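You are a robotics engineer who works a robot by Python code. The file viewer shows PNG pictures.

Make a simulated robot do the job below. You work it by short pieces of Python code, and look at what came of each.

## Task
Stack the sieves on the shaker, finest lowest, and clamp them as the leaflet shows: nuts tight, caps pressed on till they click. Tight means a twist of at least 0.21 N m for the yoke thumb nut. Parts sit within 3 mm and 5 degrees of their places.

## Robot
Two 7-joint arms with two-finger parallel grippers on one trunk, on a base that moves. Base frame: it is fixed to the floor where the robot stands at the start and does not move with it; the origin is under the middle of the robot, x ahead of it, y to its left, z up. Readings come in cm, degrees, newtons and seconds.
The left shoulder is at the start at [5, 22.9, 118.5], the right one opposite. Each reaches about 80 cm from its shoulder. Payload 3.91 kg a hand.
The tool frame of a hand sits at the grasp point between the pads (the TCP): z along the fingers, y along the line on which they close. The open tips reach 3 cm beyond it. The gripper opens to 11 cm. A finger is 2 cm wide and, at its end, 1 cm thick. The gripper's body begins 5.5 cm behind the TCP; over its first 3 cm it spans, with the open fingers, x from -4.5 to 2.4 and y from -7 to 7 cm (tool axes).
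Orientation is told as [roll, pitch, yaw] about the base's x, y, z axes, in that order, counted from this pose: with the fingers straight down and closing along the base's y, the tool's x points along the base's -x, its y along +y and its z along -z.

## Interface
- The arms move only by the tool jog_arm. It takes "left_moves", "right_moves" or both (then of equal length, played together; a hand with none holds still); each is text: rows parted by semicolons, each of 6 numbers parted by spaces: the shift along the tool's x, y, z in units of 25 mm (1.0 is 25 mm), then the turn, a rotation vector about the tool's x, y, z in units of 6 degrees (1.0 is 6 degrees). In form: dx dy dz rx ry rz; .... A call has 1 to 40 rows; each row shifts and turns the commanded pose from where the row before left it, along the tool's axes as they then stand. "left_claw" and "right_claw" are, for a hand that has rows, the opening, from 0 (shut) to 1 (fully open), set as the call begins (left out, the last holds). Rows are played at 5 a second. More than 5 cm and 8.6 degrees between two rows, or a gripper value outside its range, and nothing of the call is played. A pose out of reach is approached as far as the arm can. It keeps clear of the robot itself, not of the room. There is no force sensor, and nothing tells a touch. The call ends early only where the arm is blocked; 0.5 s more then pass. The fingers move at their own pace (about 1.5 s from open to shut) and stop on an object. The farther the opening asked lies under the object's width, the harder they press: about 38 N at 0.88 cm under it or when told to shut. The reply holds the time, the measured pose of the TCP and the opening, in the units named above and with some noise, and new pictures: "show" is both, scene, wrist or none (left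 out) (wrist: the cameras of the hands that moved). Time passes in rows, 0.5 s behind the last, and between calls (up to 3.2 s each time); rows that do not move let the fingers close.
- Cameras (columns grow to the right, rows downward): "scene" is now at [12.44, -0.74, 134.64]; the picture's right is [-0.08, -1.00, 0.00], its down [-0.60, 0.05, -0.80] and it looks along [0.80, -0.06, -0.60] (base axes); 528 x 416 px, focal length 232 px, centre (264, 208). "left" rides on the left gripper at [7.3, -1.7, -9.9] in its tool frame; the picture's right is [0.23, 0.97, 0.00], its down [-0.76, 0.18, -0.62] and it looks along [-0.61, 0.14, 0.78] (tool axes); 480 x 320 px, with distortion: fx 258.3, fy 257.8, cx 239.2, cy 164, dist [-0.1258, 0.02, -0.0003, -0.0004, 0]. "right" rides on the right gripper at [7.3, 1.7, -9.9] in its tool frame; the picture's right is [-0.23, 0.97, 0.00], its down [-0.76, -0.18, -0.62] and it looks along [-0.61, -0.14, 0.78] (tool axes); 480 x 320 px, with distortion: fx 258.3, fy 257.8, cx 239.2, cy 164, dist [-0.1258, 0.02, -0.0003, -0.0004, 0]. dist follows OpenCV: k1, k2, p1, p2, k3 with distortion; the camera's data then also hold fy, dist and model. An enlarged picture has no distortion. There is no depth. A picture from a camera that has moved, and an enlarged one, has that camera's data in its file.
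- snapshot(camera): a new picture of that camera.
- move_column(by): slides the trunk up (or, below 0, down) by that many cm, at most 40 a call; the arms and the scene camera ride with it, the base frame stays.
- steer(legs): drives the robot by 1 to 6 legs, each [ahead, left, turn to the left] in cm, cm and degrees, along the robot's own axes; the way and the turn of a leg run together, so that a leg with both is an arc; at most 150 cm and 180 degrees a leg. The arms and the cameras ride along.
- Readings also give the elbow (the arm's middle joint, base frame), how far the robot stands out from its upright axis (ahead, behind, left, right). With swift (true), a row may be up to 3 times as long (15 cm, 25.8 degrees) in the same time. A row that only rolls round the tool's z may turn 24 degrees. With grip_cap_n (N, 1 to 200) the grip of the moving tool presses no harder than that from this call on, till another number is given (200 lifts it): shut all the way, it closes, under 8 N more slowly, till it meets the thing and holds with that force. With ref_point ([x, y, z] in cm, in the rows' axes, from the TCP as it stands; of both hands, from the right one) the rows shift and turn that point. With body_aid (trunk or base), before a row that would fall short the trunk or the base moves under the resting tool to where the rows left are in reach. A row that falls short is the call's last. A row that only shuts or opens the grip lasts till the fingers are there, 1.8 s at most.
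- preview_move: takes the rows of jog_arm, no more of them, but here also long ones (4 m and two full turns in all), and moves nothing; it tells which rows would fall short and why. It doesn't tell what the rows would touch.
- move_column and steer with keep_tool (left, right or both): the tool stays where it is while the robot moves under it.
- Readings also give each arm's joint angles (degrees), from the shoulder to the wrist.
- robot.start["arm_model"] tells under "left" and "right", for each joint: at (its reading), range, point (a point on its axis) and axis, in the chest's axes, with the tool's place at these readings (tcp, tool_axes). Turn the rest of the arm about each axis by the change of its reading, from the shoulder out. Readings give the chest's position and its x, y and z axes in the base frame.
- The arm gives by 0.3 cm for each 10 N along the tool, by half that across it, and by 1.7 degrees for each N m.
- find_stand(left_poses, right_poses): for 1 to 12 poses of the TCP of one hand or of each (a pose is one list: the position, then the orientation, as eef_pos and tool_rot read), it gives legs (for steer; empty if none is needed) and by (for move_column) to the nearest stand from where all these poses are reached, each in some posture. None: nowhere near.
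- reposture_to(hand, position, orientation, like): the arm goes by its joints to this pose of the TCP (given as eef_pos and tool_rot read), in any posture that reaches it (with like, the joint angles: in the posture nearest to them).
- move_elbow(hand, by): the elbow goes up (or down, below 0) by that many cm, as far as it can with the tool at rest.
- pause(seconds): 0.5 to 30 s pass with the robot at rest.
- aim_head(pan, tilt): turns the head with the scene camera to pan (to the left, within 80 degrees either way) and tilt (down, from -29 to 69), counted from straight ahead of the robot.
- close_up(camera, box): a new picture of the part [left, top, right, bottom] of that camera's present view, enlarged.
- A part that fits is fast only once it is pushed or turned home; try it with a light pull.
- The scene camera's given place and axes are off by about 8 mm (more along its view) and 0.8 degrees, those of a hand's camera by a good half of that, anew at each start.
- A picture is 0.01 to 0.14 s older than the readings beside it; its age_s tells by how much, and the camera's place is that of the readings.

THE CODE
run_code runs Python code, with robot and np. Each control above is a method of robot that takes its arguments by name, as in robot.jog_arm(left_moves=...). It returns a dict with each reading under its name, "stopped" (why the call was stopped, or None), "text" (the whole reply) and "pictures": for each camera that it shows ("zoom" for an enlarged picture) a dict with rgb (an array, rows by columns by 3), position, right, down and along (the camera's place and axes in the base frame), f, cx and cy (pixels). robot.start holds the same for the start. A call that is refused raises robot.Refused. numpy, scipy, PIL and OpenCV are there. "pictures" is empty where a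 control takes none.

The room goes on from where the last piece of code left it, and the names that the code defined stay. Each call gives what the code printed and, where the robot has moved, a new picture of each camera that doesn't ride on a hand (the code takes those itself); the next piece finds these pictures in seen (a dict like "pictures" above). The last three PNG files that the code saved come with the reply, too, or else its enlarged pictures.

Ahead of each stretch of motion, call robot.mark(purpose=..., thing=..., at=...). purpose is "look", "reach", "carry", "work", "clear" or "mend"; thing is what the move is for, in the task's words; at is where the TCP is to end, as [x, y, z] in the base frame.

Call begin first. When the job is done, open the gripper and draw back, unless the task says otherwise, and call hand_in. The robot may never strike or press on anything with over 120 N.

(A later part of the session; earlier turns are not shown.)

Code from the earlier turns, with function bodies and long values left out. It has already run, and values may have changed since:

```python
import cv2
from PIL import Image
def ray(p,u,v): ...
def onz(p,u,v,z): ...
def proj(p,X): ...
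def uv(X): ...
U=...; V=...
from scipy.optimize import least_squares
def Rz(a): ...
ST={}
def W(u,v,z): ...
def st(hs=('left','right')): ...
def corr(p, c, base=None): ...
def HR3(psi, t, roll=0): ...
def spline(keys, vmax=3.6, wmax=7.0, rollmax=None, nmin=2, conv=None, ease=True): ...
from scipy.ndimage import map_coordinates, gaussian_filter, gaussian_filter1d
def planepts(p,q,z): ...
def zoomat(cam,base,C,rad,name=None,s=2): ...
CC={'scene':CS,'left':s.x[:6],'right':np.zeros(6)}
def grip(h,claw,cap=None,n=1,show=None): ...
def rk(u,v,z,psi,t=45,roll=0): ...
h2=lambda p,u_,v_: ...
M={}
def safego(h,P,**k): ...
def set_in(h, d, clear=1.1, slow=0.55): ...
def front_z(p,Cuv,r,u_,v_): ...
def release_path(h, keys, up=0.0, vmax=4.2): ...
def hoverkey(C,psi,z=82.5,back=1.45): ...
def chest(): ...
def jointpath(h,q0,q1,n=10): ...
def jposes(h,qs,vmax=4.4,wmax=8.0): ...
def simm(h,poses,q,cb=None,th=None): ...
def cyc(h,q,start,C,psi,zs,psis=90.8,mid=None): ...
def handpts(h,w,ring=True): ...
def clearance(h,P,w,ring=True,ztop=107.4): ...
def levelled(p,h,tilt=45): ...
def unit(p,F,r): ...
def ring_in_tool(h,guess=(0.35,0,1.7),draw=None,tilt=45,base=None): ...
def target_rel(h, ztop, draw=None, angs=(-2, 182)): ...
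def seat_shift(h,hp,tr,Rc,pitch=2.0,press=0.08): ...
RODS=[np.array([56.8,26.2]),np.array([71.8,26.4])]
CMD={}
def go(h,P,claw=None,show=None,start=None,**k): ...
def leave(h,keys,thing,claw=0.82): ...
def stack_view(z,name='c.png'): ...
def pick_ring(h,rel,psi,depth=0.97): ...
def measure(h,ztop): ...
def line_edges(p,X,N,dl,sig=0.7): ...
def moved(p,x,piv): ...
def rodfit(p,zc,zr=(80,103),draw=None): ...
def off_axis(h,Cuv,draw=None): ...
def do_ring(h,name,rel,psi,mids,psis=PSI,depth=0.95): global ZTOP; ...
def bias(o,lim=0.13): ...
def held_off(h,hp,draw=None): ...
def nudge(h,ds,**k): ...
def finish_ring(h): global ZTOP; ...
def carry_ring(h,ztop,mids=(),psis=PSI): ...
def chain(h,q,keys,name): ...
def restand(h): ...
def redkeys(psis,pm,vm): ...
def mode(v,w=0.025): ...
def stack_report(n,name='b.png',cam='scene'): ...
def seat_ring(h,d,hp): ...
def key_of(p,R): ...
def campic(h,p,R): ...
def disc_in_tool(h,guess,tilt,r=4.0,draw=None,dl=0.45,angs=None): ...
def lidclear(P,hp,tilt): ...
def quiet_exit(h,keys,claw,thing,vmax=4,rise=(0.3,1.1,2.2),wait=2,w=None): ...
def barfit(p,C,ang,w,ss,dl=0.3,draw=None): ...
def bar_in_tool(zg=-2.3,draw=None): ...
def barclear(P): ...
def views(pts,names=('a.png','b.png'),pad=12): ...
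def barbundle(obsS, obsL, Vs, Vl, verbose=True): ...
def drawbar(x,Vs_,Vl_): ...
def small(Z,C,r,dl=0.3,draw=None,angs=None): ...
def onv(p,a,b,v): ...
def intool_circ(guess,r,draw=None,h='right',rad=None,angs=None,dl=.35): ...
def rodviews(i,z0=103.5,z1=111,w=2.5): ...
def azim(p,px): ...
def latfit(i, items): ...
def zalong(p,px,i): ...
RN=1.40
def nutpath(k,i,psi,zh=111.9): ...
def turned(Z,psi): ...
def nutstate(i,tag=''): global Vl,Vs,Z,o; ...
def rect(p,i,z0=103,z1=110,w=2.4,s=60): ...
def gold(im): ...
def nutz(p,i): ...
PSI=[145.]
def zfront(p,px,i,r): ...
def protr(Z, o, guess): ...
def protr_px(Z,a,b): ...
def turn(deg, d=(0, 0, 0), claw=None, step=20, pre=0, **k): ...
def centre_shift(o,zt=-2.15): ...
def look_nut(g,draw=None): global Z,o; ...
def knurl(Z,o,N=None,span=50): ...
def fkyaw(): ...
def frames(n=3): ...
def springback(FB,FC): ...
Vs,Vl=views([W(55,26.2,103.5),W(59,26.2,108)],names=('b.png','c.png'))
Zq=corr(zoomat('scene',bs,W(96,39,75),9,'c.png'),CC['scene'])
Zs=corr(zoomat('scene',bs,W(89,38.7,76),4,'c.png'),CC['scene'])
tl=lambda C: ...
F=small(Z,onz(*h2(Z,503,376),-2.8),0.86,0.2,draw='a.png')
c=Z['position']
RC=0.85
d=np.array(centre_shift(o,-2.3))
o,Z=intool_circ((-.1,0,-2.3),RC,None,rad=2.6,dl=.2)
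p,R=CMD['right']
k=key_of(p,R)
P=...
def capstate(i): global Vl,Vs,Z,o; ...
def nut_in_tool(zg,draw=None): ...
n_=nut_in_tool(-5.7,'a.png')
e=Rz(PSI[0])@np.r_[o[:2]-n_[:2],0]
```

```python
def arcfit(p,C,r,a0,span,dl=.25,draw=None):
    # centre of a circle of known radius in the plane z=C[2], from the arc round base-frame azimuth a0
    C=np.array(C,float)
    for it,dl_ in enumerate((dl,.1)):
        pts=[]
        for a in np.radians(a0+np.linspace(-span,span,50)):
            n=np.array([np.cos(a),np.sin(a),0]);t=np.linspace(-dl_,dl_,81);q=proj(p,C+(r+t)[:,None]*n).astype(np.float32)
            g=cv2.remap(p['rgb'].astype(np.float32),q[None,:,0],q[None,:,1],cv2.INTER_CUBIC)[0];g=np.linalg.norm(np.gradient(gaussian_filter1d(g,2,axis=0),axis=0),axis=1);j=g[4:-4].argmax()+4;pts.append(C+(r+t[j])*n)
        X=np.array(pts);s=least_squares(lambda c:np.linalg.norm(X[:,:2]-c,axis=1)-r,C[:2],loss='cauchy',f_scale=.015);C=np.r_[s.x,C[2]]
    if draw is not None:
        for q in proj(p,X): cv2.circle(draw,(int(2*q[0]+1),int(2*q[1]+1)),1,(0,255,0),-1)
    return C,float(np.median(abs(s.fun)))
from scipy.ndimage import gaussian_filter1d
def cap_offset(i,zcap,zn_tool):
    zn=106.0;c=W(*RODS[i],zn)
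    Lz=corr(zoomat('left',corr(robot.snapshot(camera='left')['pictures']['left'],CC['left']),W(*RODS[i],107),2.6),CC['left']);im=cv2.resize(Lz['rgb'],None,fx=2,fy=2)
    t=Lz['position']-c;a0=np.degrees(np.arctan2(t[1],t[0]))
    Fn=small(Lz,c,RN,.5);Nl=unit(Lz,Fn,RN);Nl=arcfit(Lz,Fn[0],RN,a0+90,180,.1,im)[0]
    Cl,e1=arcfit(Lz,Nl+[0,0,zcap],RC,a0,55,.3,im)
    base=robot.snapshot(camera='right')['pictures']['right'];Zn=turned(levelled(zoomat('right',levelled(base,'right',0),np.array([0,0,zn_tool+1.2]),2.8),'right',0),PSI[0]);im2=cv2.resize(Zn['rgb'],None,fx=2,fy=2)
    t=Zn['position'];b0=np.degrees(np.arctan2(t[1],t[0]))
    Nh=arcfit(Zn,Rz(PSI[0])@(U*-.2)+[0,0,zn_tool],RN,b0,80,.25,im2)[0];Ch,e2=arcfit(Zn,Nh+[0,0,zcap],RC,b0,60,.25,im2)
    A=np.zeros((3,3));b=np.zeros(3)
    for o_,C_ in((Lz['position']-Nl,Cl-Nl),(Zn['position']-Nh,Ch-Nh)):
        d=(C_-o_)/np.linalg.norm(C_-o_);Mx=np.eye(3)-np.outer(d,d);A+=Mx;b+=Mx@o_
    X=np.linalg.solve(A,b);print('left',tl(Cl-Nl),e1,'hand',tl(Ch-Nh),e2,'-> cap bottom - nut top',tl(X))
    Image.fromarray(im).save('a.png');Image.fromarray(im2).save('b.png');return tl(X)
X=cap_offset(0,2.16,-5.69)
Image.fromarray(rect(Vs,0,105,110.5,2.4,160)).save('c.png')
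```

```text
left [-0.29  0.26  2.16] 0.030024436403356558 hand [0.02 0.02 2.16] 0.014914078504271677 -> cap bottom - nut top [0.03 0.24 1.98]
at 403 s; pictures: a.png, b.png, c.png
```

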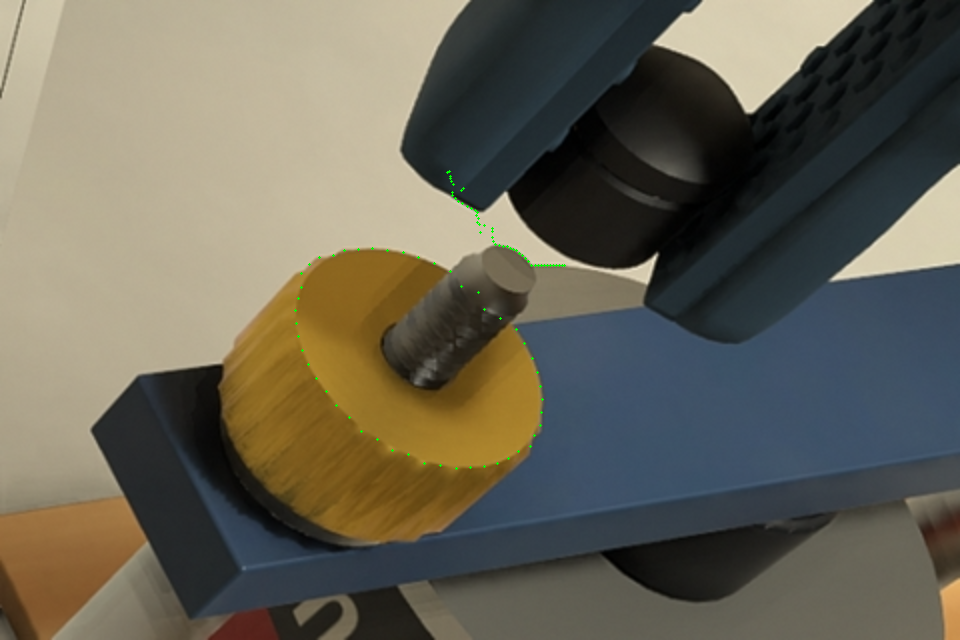

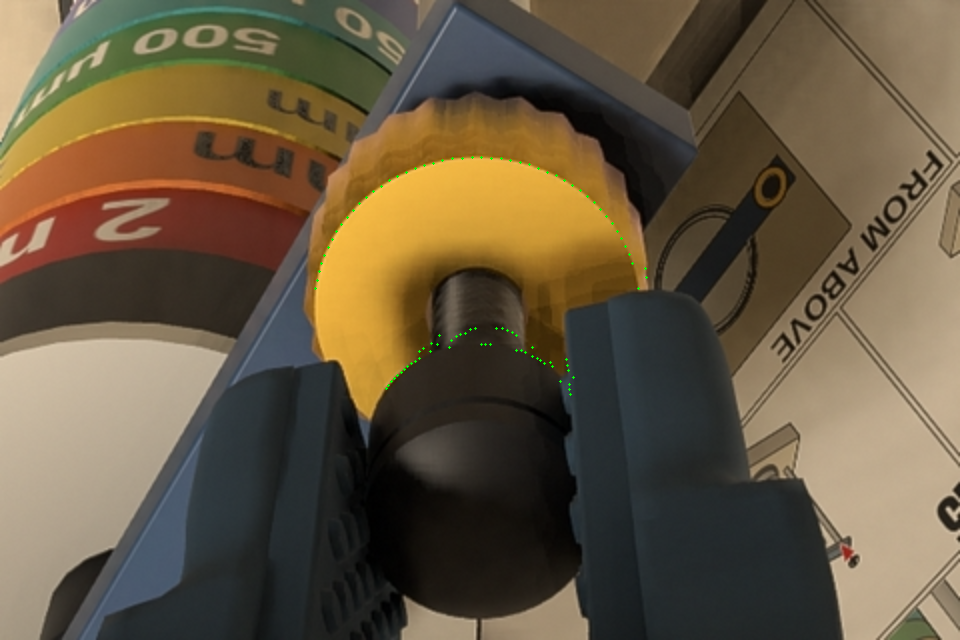

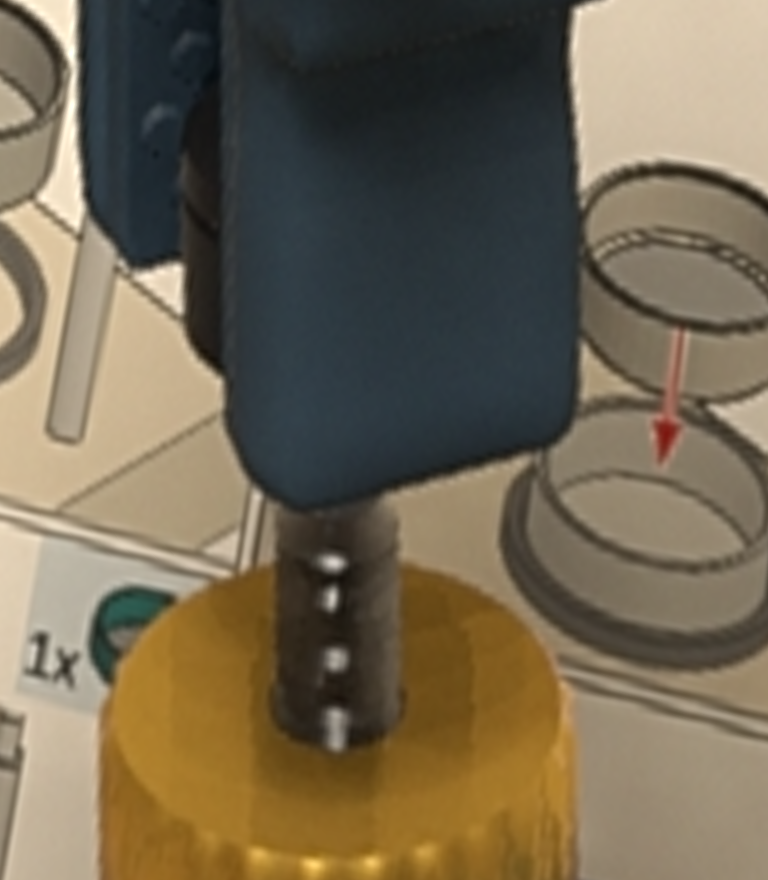

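```python
Lz=corr(zoomat('left',corr(robot.snapshot(camera='left')['pictures']['left'],CC['left']),W(*RODS[0],107),2.6,'a.png'),CC['left'])
c=W(*RODS[0],106.0);t=Lz['position']-c;a0=np.degrees(np.arctan2(t[1],t[0]));Fn=small(Lz,c,RN,.5);Nl=Fn[0];print('nut r in left',Fn[1])
px=np.array([(508,194),(520,218),(545,242),(580,262),(615,268),(645,260)])/2-.25
for zc in(2.0,2.16,2.3,2.45):
    Xp=planepts(Lz,px,106+zc)
    for r_ in (.85,.9):
        s=least_squares(lambda c_:np.linalg.norm(Xp[:,:2]-c_,axis=1)-r_,Nl[:2]+[.3,.1]);C_,e_=arcfit(Lz,np.r_[s.x,106+zc],r_,a0+10,45,.08)
        print(zc,r_,tl(C_-Nl),round(e_,3))
print('hand cam ray slope: moves',np.round(Rz(-135)[:2,:2]@np.array([7.5,-1.7])/13.4,2),'per cm of height')
```

```text
nut r in left 1.4250663840810414
2.0 0.85 [0.5  0.25 2.  ] 0.003
2.0 0.9 [0.54 0.29 2.  ] 0.01
2.16 0.85 [0.27 0.14 2.16] 0.005
2.16 0.9 [0.32 0.17 2.16] 0.008
2.3 0.85 [0.08 0.04 2.3 ] 0.006
2.3 0.9 [0.13 0.07 2.3 ] 0.009
2.45 0.85 [-0.12 -0.07  2.45] 0.006
2.45 0.9 [-0.08 -0.04  2.45] 0.009
hand cam ray slope: moves [-0.49 -0.31] per cm of height
at 403 s; pictures: a.png
```

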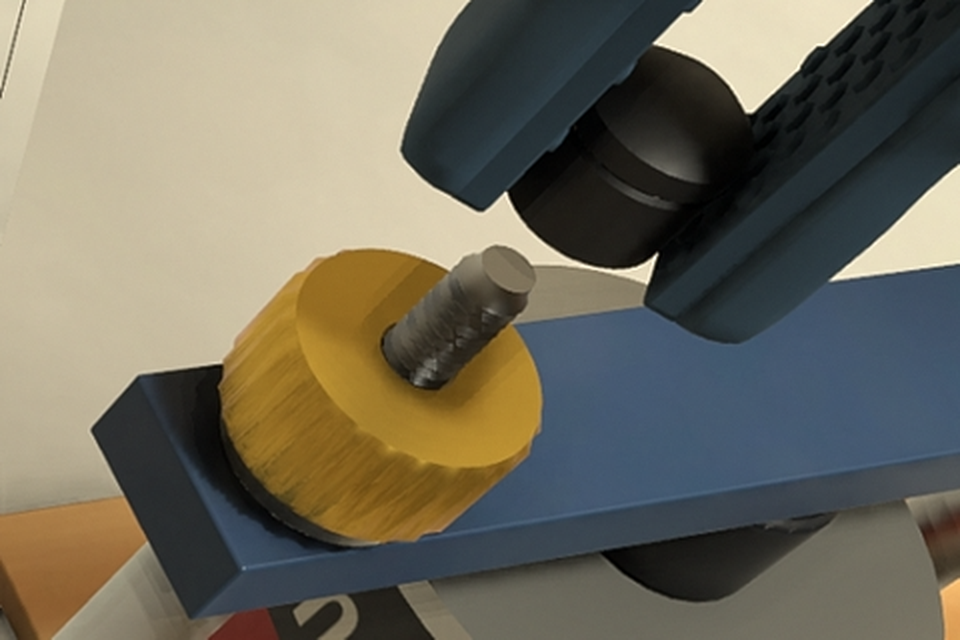

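```python
def lview(i,name='a.png'):
    return corr(zoomat('left',corr(robot.snapshot(camera='left')['pictures']['left'],CC['left']),W(*RODS[i],107),2.6,name),CC['left'])
a,b=.12,.06
nudge('right',[(a,b,z) for z in(-.4,-.8,-1.05,-1.25,-1.45,-1.6)])
o,Z=intool_circ((-.1,0,-2.3),RC,'c.png',rad=3.0,dl=.2);n_=nut_in_tool(-4.1);Lz=lview(0)
Vs,_=views([W(55,26.2,104.5),W(59,26.2,109)],names=('b.png',None));print('CMD',np.round(key_of(*CMD['right'])[:4],2))
```

```text
err [ 0.12 -0.15 -0.06] 0.5 deg
right uvz [ 56.84  26.16 109.84] psi 89.8 tilt 0.4 w 1.55 q [111.0, -5.9, -104.7, 54.2, 116.5, -89.2, 114.0] elb [ 84.  14. 129.]
base [ 73.65 -22.97 117.86] th 101.9 t 404.2
in tool: ahead/left/up [-0.29  0.08 -2.42] n 99 rms 0.006
nut in tool [-0.14  0.01 -4.07] 59
CMD [  56.72   26.31  109.9  -135.  ]
at 404 s; pictures: scene, c.png, a.png, b.png
```

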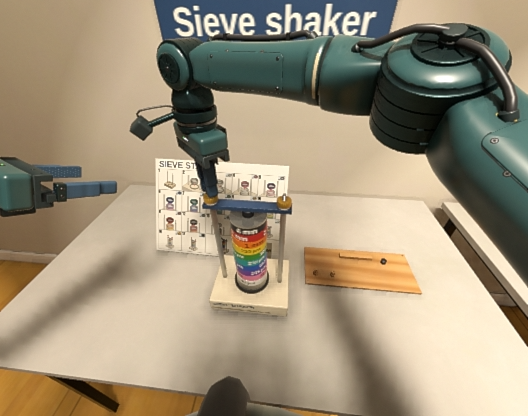

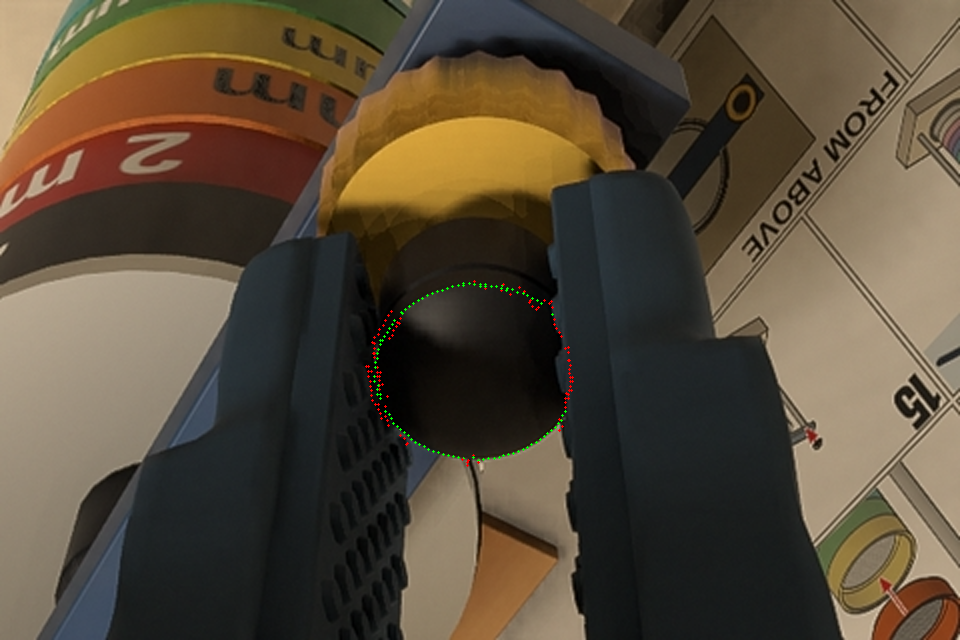

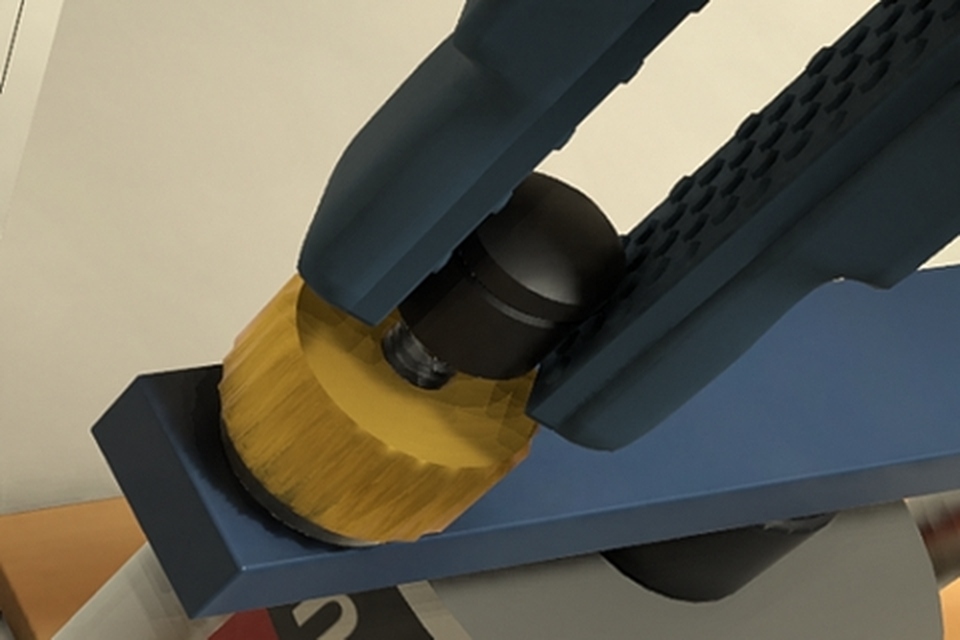

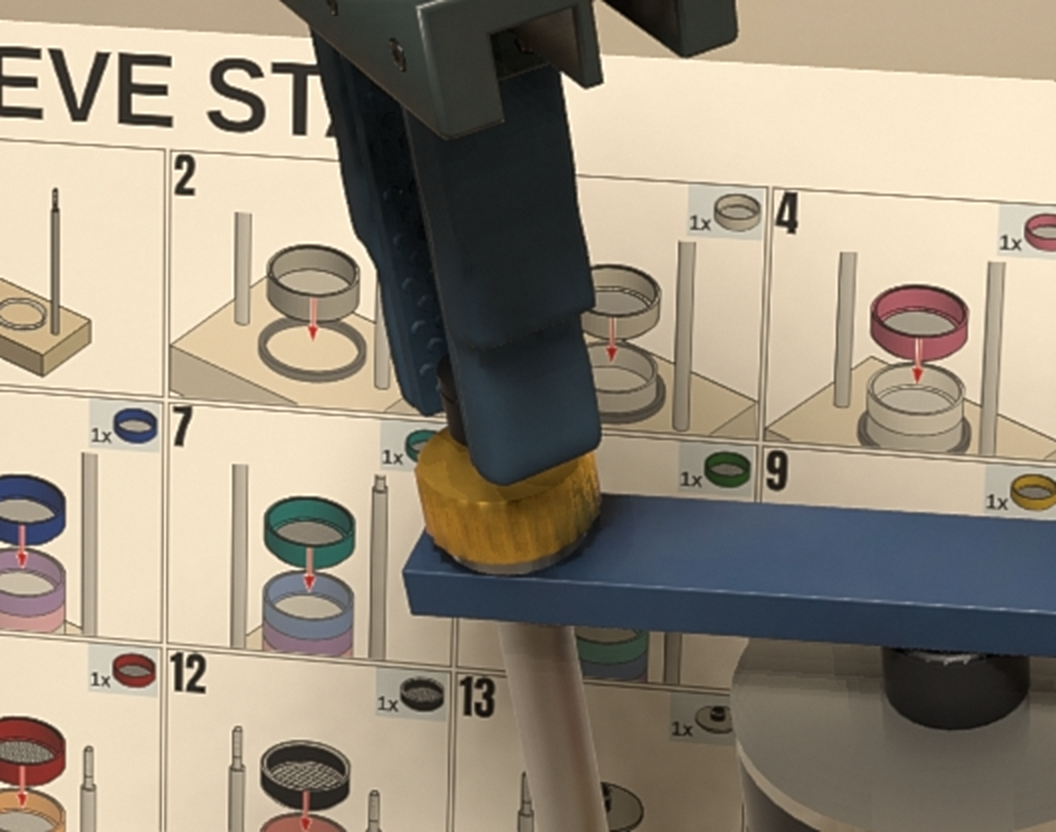

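```python
def domez(p,i):
    z=np.arange(107.3,111,.005);out=[]
    c=W(*RODS[i],0);t=(c-p['position'])*[1,1,0];t/=np.linalg.norm(t);N=np.array([t[1],-t[0],0])
    for off in(.0,.1,.2,.3):
        q=proj(p,c+N*off+z[:,None]*[0,0,1.]).astype(np.float32);g=cv2.remap(p['rgb'].astype(np.float32),q[None,:,0],q[None,:,1],cv2.INTER_LINEAR)[0].mean(1)
        out.append(z[np.gradient(gaussian_filter1d(g,4)).argmax()])
    return float(np.median(out))
robot.mark(purpose='work',thing='cap',at=list(CMD['right'][0]-[0,0,.5]))
z0=domez(Lz,0);c0=CMD['right'][0][2];print(z0)
def press_step(i,dz):
    global Lz,o,Z
    nudge('right',[(0,0,dz*.5),(0,0,dz)]);Lz=lview(i);o,Z=intool_circ((-.1,0,-2.3),RC,'c.png',rad=3.0,dl=.2)
    went=z0-domez(Lz,i);asked=c0-CMD['right'][0][2];print('>>> asked %.2f went %.2f -> about %.0f N'%(asked,went,(asked-went)/.03));return asked,went
press_step(0,-.45);press_step(0,-.4)
```

```text
108.76499999999866
err [ 0.13 -0.16  0.34] 0.5 deg
right uvz [ 56.85  26.15 109.79] psi 108.4 tilt 0.4 w 1.55 q [110.9, -5.8, -104.7, 54.4, 116.3, -88.9, 114.1] elb [ 84.  14. 128.]
base [ 73.68 -23.03 117.87] th 101.9 t 404.8
in tool: ahead/left/up [-0.29  0.08 -2.43] n 103 rms 0.006
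>>> asked 0.45 went 0.10 -> about 12 N
err [ 0.15 -0.06  0.64] 0.6 deg
right uvz [ 56.87  26.25 109.69] psi 113.0 tilt 0.5 w 1.55 q [110.8, -5.8, -104.7, 54.4, 116.1, -88.8, 114.2] elb [ 84.  14. 129.]
base [ 73.66 -23.09 117.81] th 101.9 t 405.4
in tool: ahead/left/up [-0.3   0.08 -2.43] n 100 rms 0.007
>>> asked 0.85 went 0.36 -> about 16 N
at 405 s; pictures: scene, a.png, c.png
```

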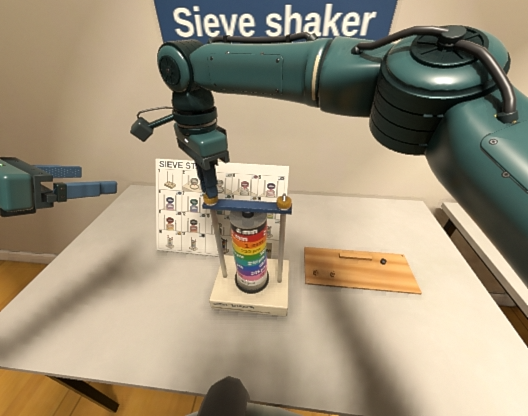

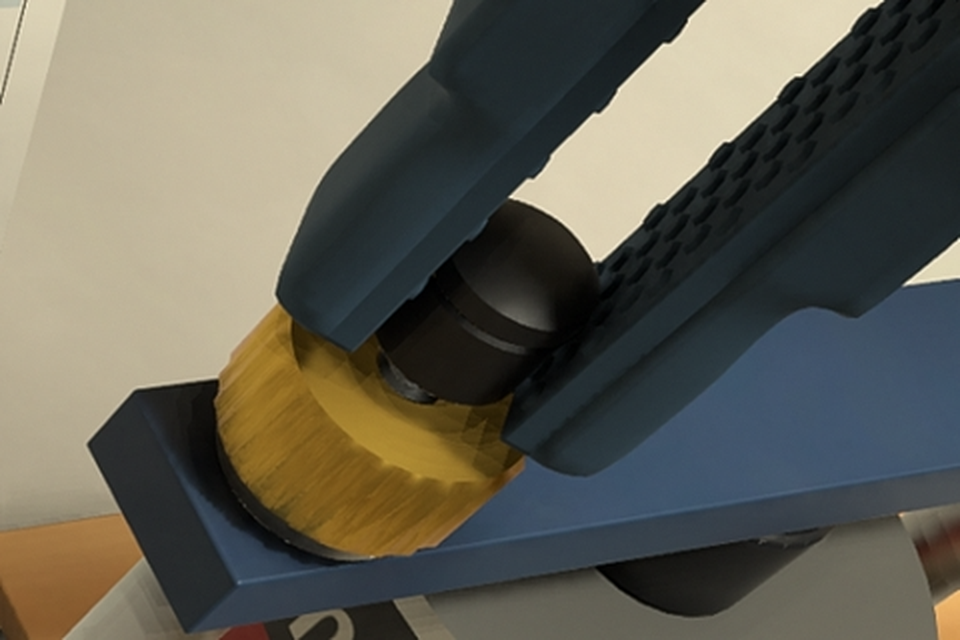

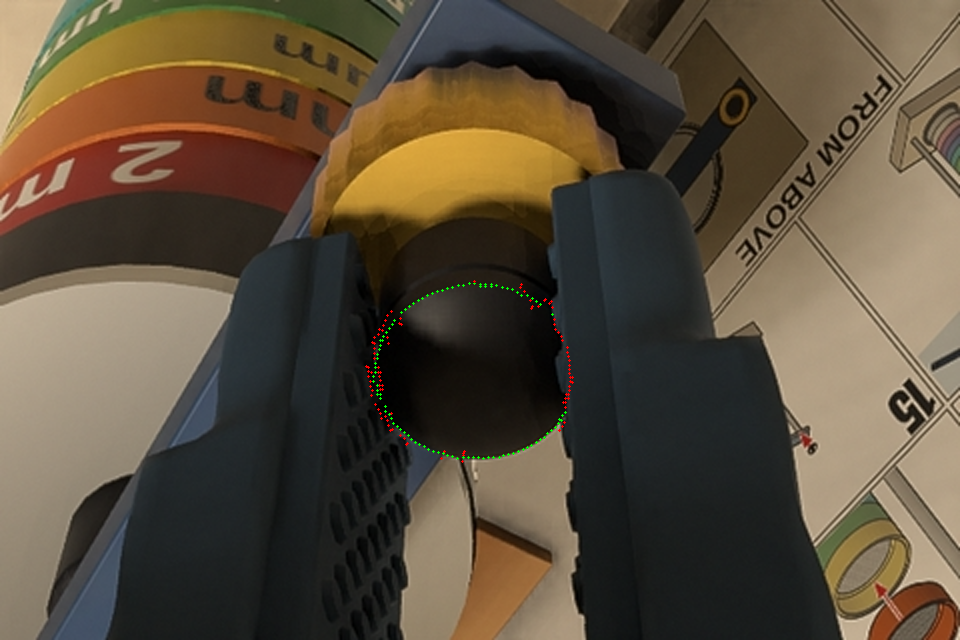

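```python
def cap_height(Z,o,zg):
    # cap's top rim over the nut's top, both taken as coaxial, from the hand camera alone
    c=Z['position'];b0=np.degrees(np.arctan2(c[1],c[0]));C=U*-.25+V*.07
    Nh,e=arcfit(Z,C+[0,0,zg],RN,b0,55,.3);Ch=U*o[0]+V*o[1]+[0,0,o[2]];D=np.linalg.norm((C-c)[:2])
    f=lambda X:(X-c)[2]/np.linalg.norm((X-c)[:2])*D
    return f(Ch)-f(Nh)
def lheight(Lz,i):
    c=W(*RODS[i],106.0);t=Lz['position']-c;a0=np.degrees(np.arctan2(t[1],t[0]));Nl,e=arcfit(Lz,c,1.425,a0,70,.45);q=dict(Lz);q['position']=Lz['position']+c-Nl;return domez(q,i)-106
H=[(0.85,cap_height(Z,o,-3.85),lheight(Lz,0))];print(H)
press_step(0,-.4);H.append((1.25,cap_height(Z,o,-3.8),lheight(Lz,0)));print(np.round(H,3))
```

```text
[(0.85, np.float64(1.6892329921582316), 2.1649999999992104)]
err [ 0.16 -0.07  1.04] 0.7 deg
right uvz [ 56.88  26.24 109.69] psi 118.9 tilt 0.7 w 1.55 q [110.7, -5.7, -104.6, 54.6, 115.9, -88.5, 114.3] elb [ 84.  14. 128.]
base [ 73.66 -23.   117.83] th 101.9 t 405.9
in tool: ahead/left/up [-0.29  0.08 -2.42] n 102 rms 0.006
>>> asked 1.25 went 0.48 -> about 26 N
[[0.85 1.69 2.17]
 [1.25 1.69 2.17]]
at 406 s; pictures: scene, a.png, c.png
```

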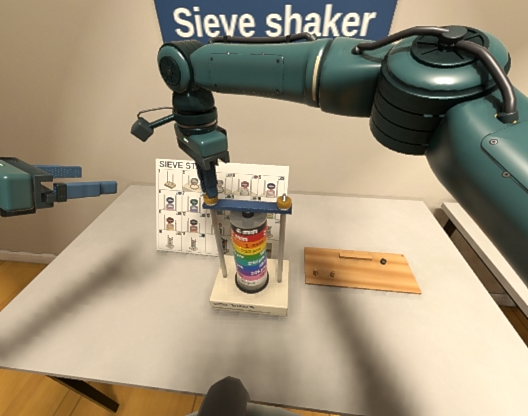

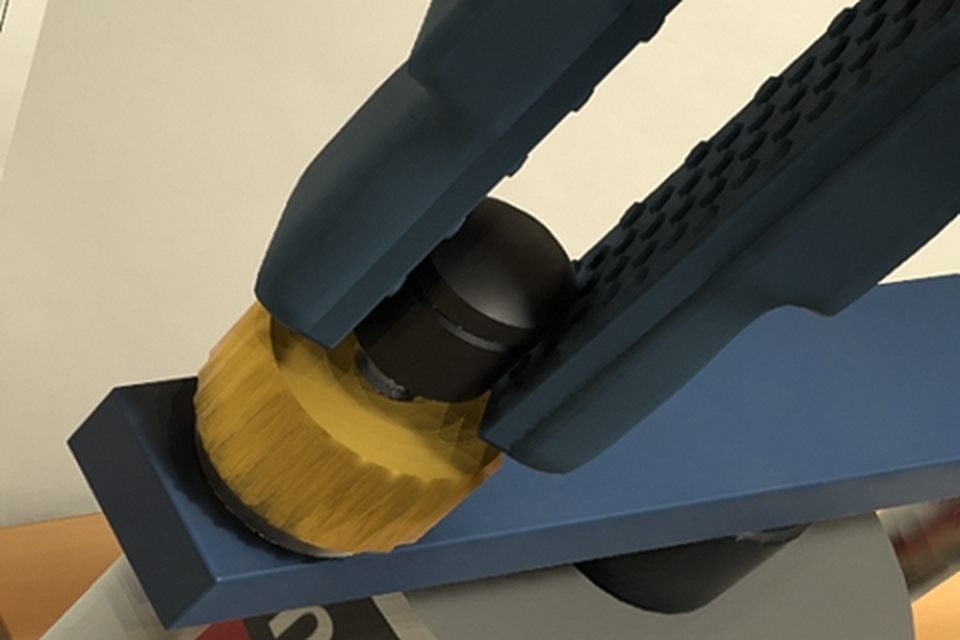

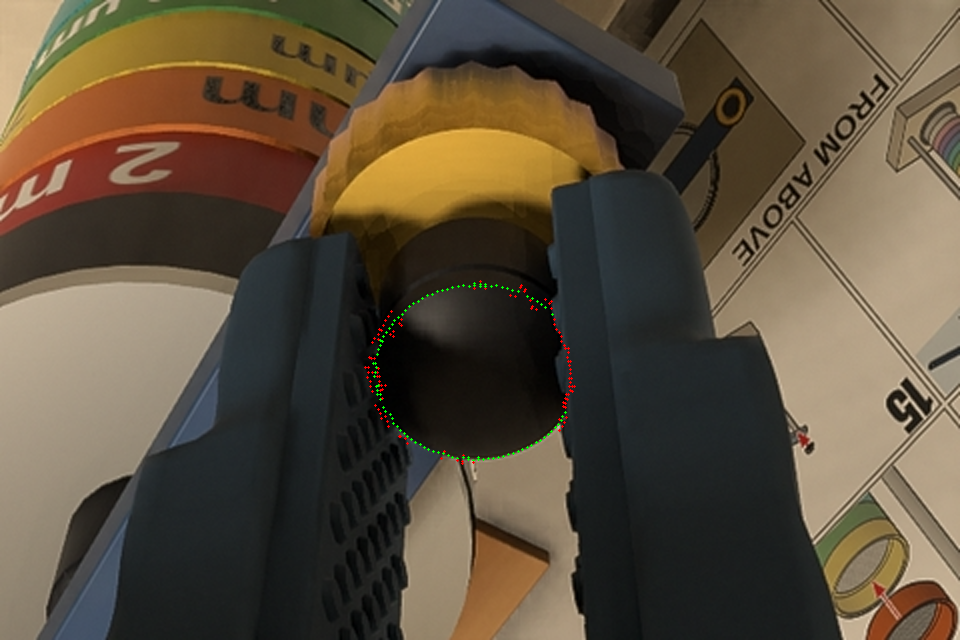

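```python
zc=uv(CMD['right'][0])[2];print(zc)
nudge('right',[(0,0,a-zc) for a in(109.1,109.5,109.7,109.8)])
Lz=lview(0);o,Z=intool_circ((-.1,0,-2.3),RC,'c.png',rad=3.0,dl=.2);print('height under pull',cap_height(Z,o,-3.8),lheight(Lz,0))
```

```text
108.64999999999998
err [ 0.13 -0.05 -0.11] 0.3 deg
right uvz [ 56.85  26.26 109.69] psi 89.9 tilt 0.3 w 1.55 q [111.6, -6.2, -106.1, 54.1, 117.8, -88.5, 113.7] elb [ 84.  13. 129.]
base [ 73.64 -22.99 117.75] th 101.9 t 407.0
in tool: ahead/left/up [-0.31  0.08 -2.44] n 99 rms 0.007
height under pull 1.6922594259384223 2.1724999999992036
at 407 s; pictures: scene, a.png, c.png
```

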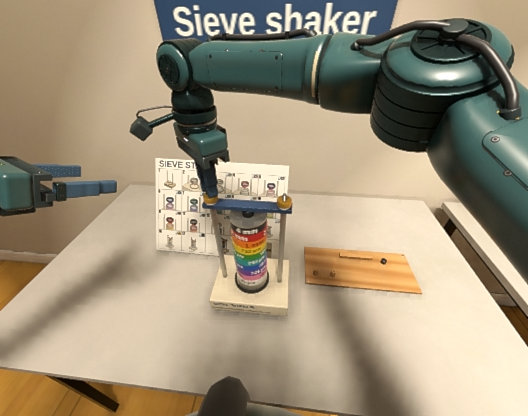

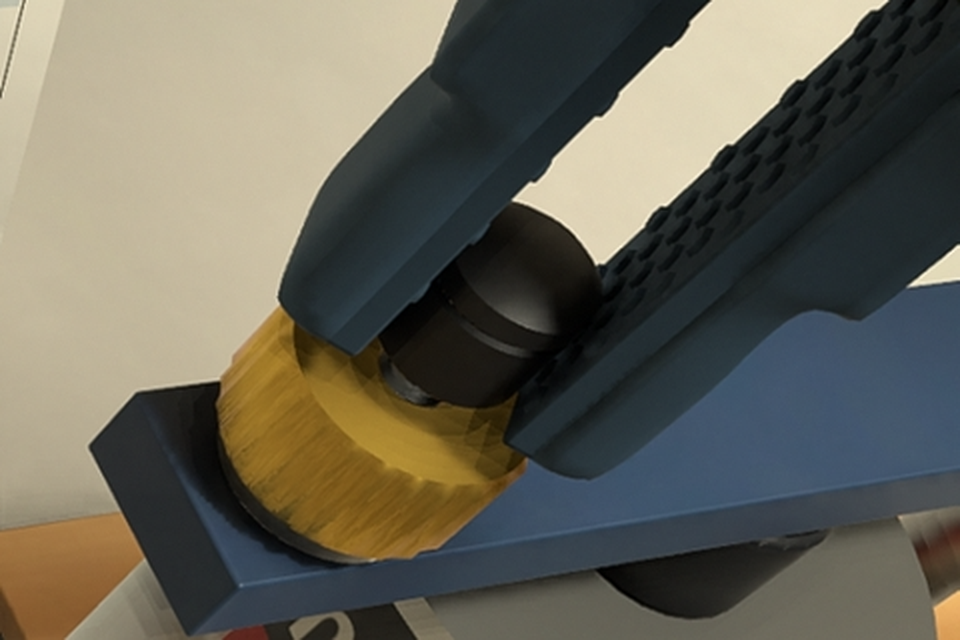

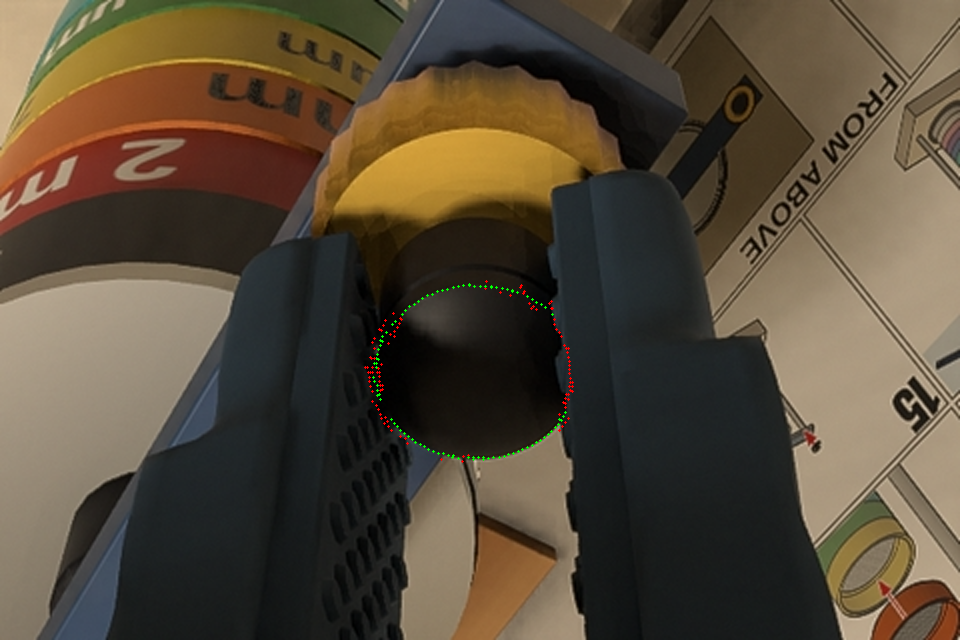

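```python
def nut_elev(Z,zg):
    c=Z['position'];b0=np.degrees(np.arctan2(c[1],c[0]));C=U*-.25+V*.07;Nh,e=arcfit(Z,C+[0,0,zg],RN,b0,55,.3);return (Nh-c)[2]/np.linalg.norm((Nh-c)[:2])*np.linalg.norm((C-c)[:2])+c[2]
e0=nut_elev(Z,-3.85);L0=Lz
robot.mark(purpose='clear',thing='cap',at=list(CMD['right'][0]+[0,0,3]))
grip('right',0.3);Lz=lview(0);o,Z=intool_circ((-.2,0,-2.5),RC,'c.png',rad=3.0,dl=.25)
print('nut below the hand before/after',e0,nut_elev(Z,-4.0),'cap height',cap_height(Z,o,-4.0),lheight(Lz,0));st(('right',))
```

```text
width 3.34 t 407.6
in tool: ahead/left/up [-0.22 -0.02 -2.56] n 124 rms 0.004
nut below the hand before/after -4.0533019881332315 -4.356537154399181 cap height 1.7070781772021029 2.167499999999208
right uvz [ 56.88  26.22 109.82] psi 71.4 tilt 0.2 w 3.34 q [111.7, -6.1, -105.9, 54.2, 117.8, -88.7, 113.7] elb [ 84.  14. 129.]
base [ 73.66 -23.01 117.76] th 101.9 t 407.6
at 408 s; pictures: scene, a.png, c.png
```

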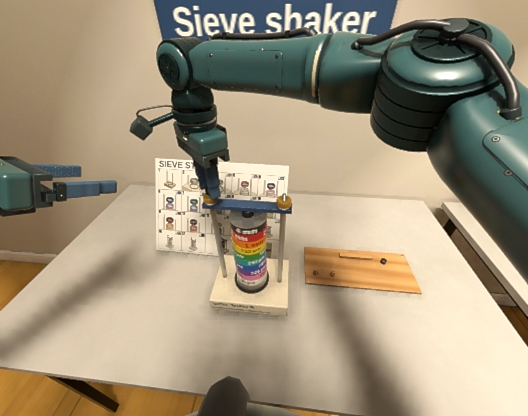

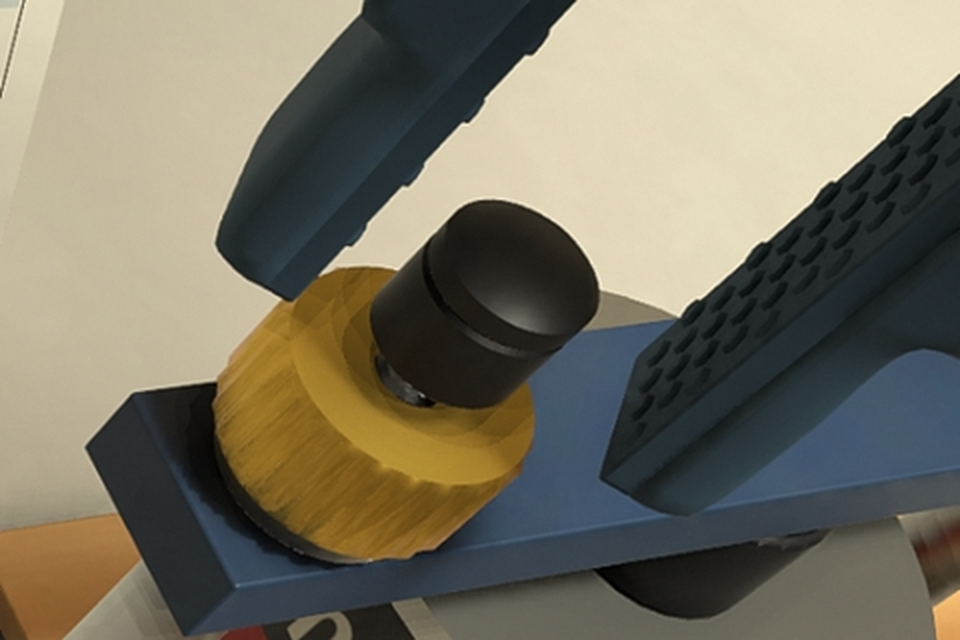

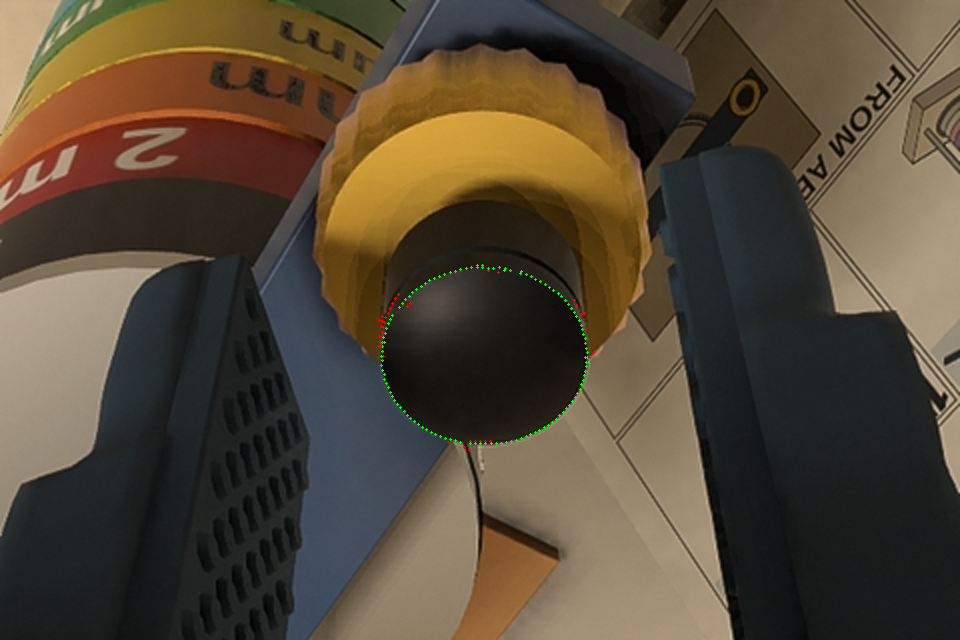

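```python
print('block right end',uv(onz(*h2(Zq,675,366),75.0)))
p,R=CMD['right'];k=key_of(p,R)
C2=(103.05,39.45)
P=[(p+[0,0,z],R) for z in(.5,1.6,2.7)]
P+=spline([rk(k[0],k[1],k[2]+2.7,-135,0),rk(61,27.2,113.6,-135,0),rk(75,30.8,113.2,-135,0),rk(93,36.5,103,-135,0),rk(102.5,39.3,88,-135,0),rk(*C2,80.8,-135,0)],vmax=4,wmax=8)
P+=[(W(*C2,z),HR3(-135,0)) for z in(79.7,78.9,78.4)]
print(len(P),clearance('right',P[2:],3.3,ring=False,ztop=108))
robot.mark(purpose='reach',thing='cap',at=list(W(*C2,77.85)))
safego('right',P,start=CMD['right'])
o,Z=intool_circ((-.1,0,-2.85),RC,'c.png',rad=2.6,dl=.45)
Vs,_=views([W(55,26.2,103),W(73.6,26.4,109)],names=('b.png',None))
```

```text
block right end [100.28  40.24  75.  ]
25 (np.float64(1.3), 0, array([ 1. , -1.6,  3. ]))
sim n 25 q [  79.   41. -116.   49.  107.  -59.   62.] margin 16 err 0.02 step 7 elb [109.  14. 112.] lowest 112
err [0.04 0.02 0.04] 0.2 deg
right uvz [103.09  39.47  78.44] psi 71.5 tilt 0.2 w 3.34 q [78.4, 41.3, -115.1, 49.0, 105.8, -59.6, 62.2] elb [109.  14. 112.]
base [ 73.68 -23.01 117.7 ] th 101.9 t 412.9
in tool: ahead/left/up [-0.43  0.1  -2.98] n 121 rms 0.005
at 413 s; pictures: scene, c.png, b.png
```

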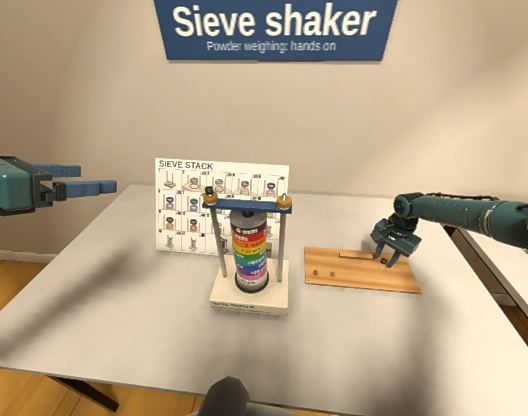

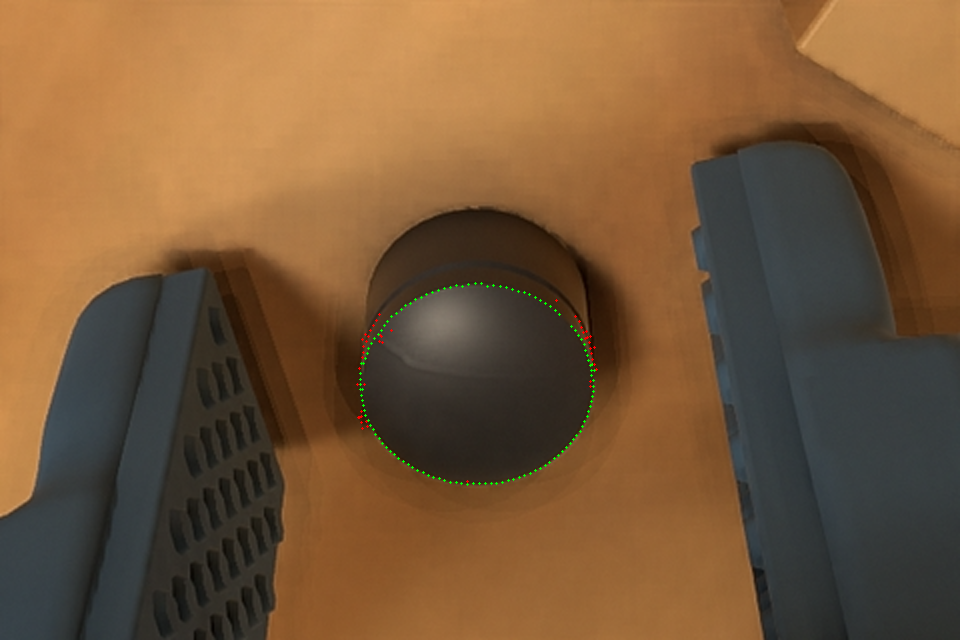

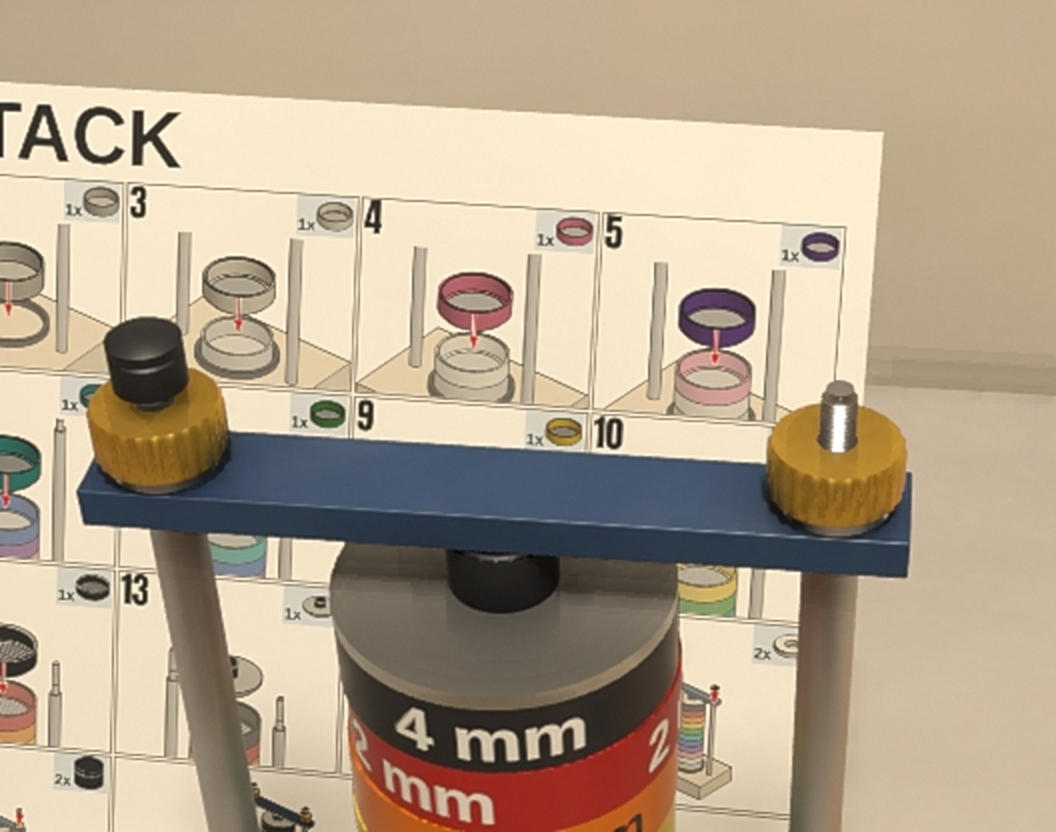

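```python
e=Rz(PSI[0])@np.array([o[0]+.2,o[1]-.06,0]);d=np.array([e[0],e[1],-.58]);print(d)
nudge('right',[d*[.7,.7,.4],d*[1,1,.8],d],claw=0.25)
grip('right',0.05)
o,Z=intool_circ((-.2,0,-2.35),RC,None,rad=2.6,dl=.2);assert 1.4<ST['right_width']<1.85
p,R=CMD['right'];k=key_of(p,R)
P=[(p+[0,0,z],R) for z in(.15,.6,1.5)]
P+=spline([rk(k[0],k[1],k[2]+1.5,-135,0),rk(101,38.7,89,-135,0),rk(89,33.7,106,-135,0),rk(77,28.6,113,-135,0),rk(72.5,26.8,112.7,-135,0),rk(71.7,26.5,111.3,-135,0)],vmax=4,wmax=8)
print(len(P),clearance('right',P,1.7,ring=False))
robot.mark(purpose='carry',thing='cap',at=list(W(71.7,26.5,109.9)))
safego('right',P,start=CMD['right'])
o,Z=intool_circ((-.2,0,-2.35),RC,'c.png',rad=3.0,dl=.2);n_=nut_in_tool(-5.5)
Lz=lview(1);Vs,_=views([W(70,26.4,104.5),W(74,26.4,110)],names=(None,None));Image.fromarray(rect(Vs,1,105,110.5,2.4,160)).save('b.png')
```

```text
[ 0.19  0.13 -0.58]
err [0.05 0.04 0.11] 0.2 deg
right uvz [103.3   39.62  77.93] psi 71.5 tilt 0.2 w 2.74 q [77.2, 40.3, -114.5, 46.7, 106.3, -59.5, 60.9] elb [109.  14. 111.]
base [ 73.68 -23.03 117.7 ] th 101.9 t 413.7
width 1.55 t 414.5
in tool: ahead/left/up [-0.19  0.07 -2.36] n 103 rms 0.005
19 (np.float64(0.9), 18, array([-1. , -0.8,  3. ]))
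sim n 19 q [ 117.   22. -105.   84.  115.  -88.  115.] margin 24 err 0.02 step 6 elb [ 99.  15. 130.] lowest 112
err [ 0.06 -0.29  0.1 ] 0.2 deg
right uvz [ 71.76  26.21 111.4 ] psi 89.8 tilt 0.1 w 1.55 q [118.0, 21.9, -107.2, 85.0, 116.1, -86.9, 115.2] elb [ 99.  14. 131.]
base [ 73.68 -23.01 117.74] th 101.9 t 418.7
in tool: ahead/left/up [-0.2   0.08 -2.38] n 107 rms 0.006
nut in tool [-0.21 -0.1  -5.46] 75
at 419 s; pictures: scene, c.png, a.png, b.png
```

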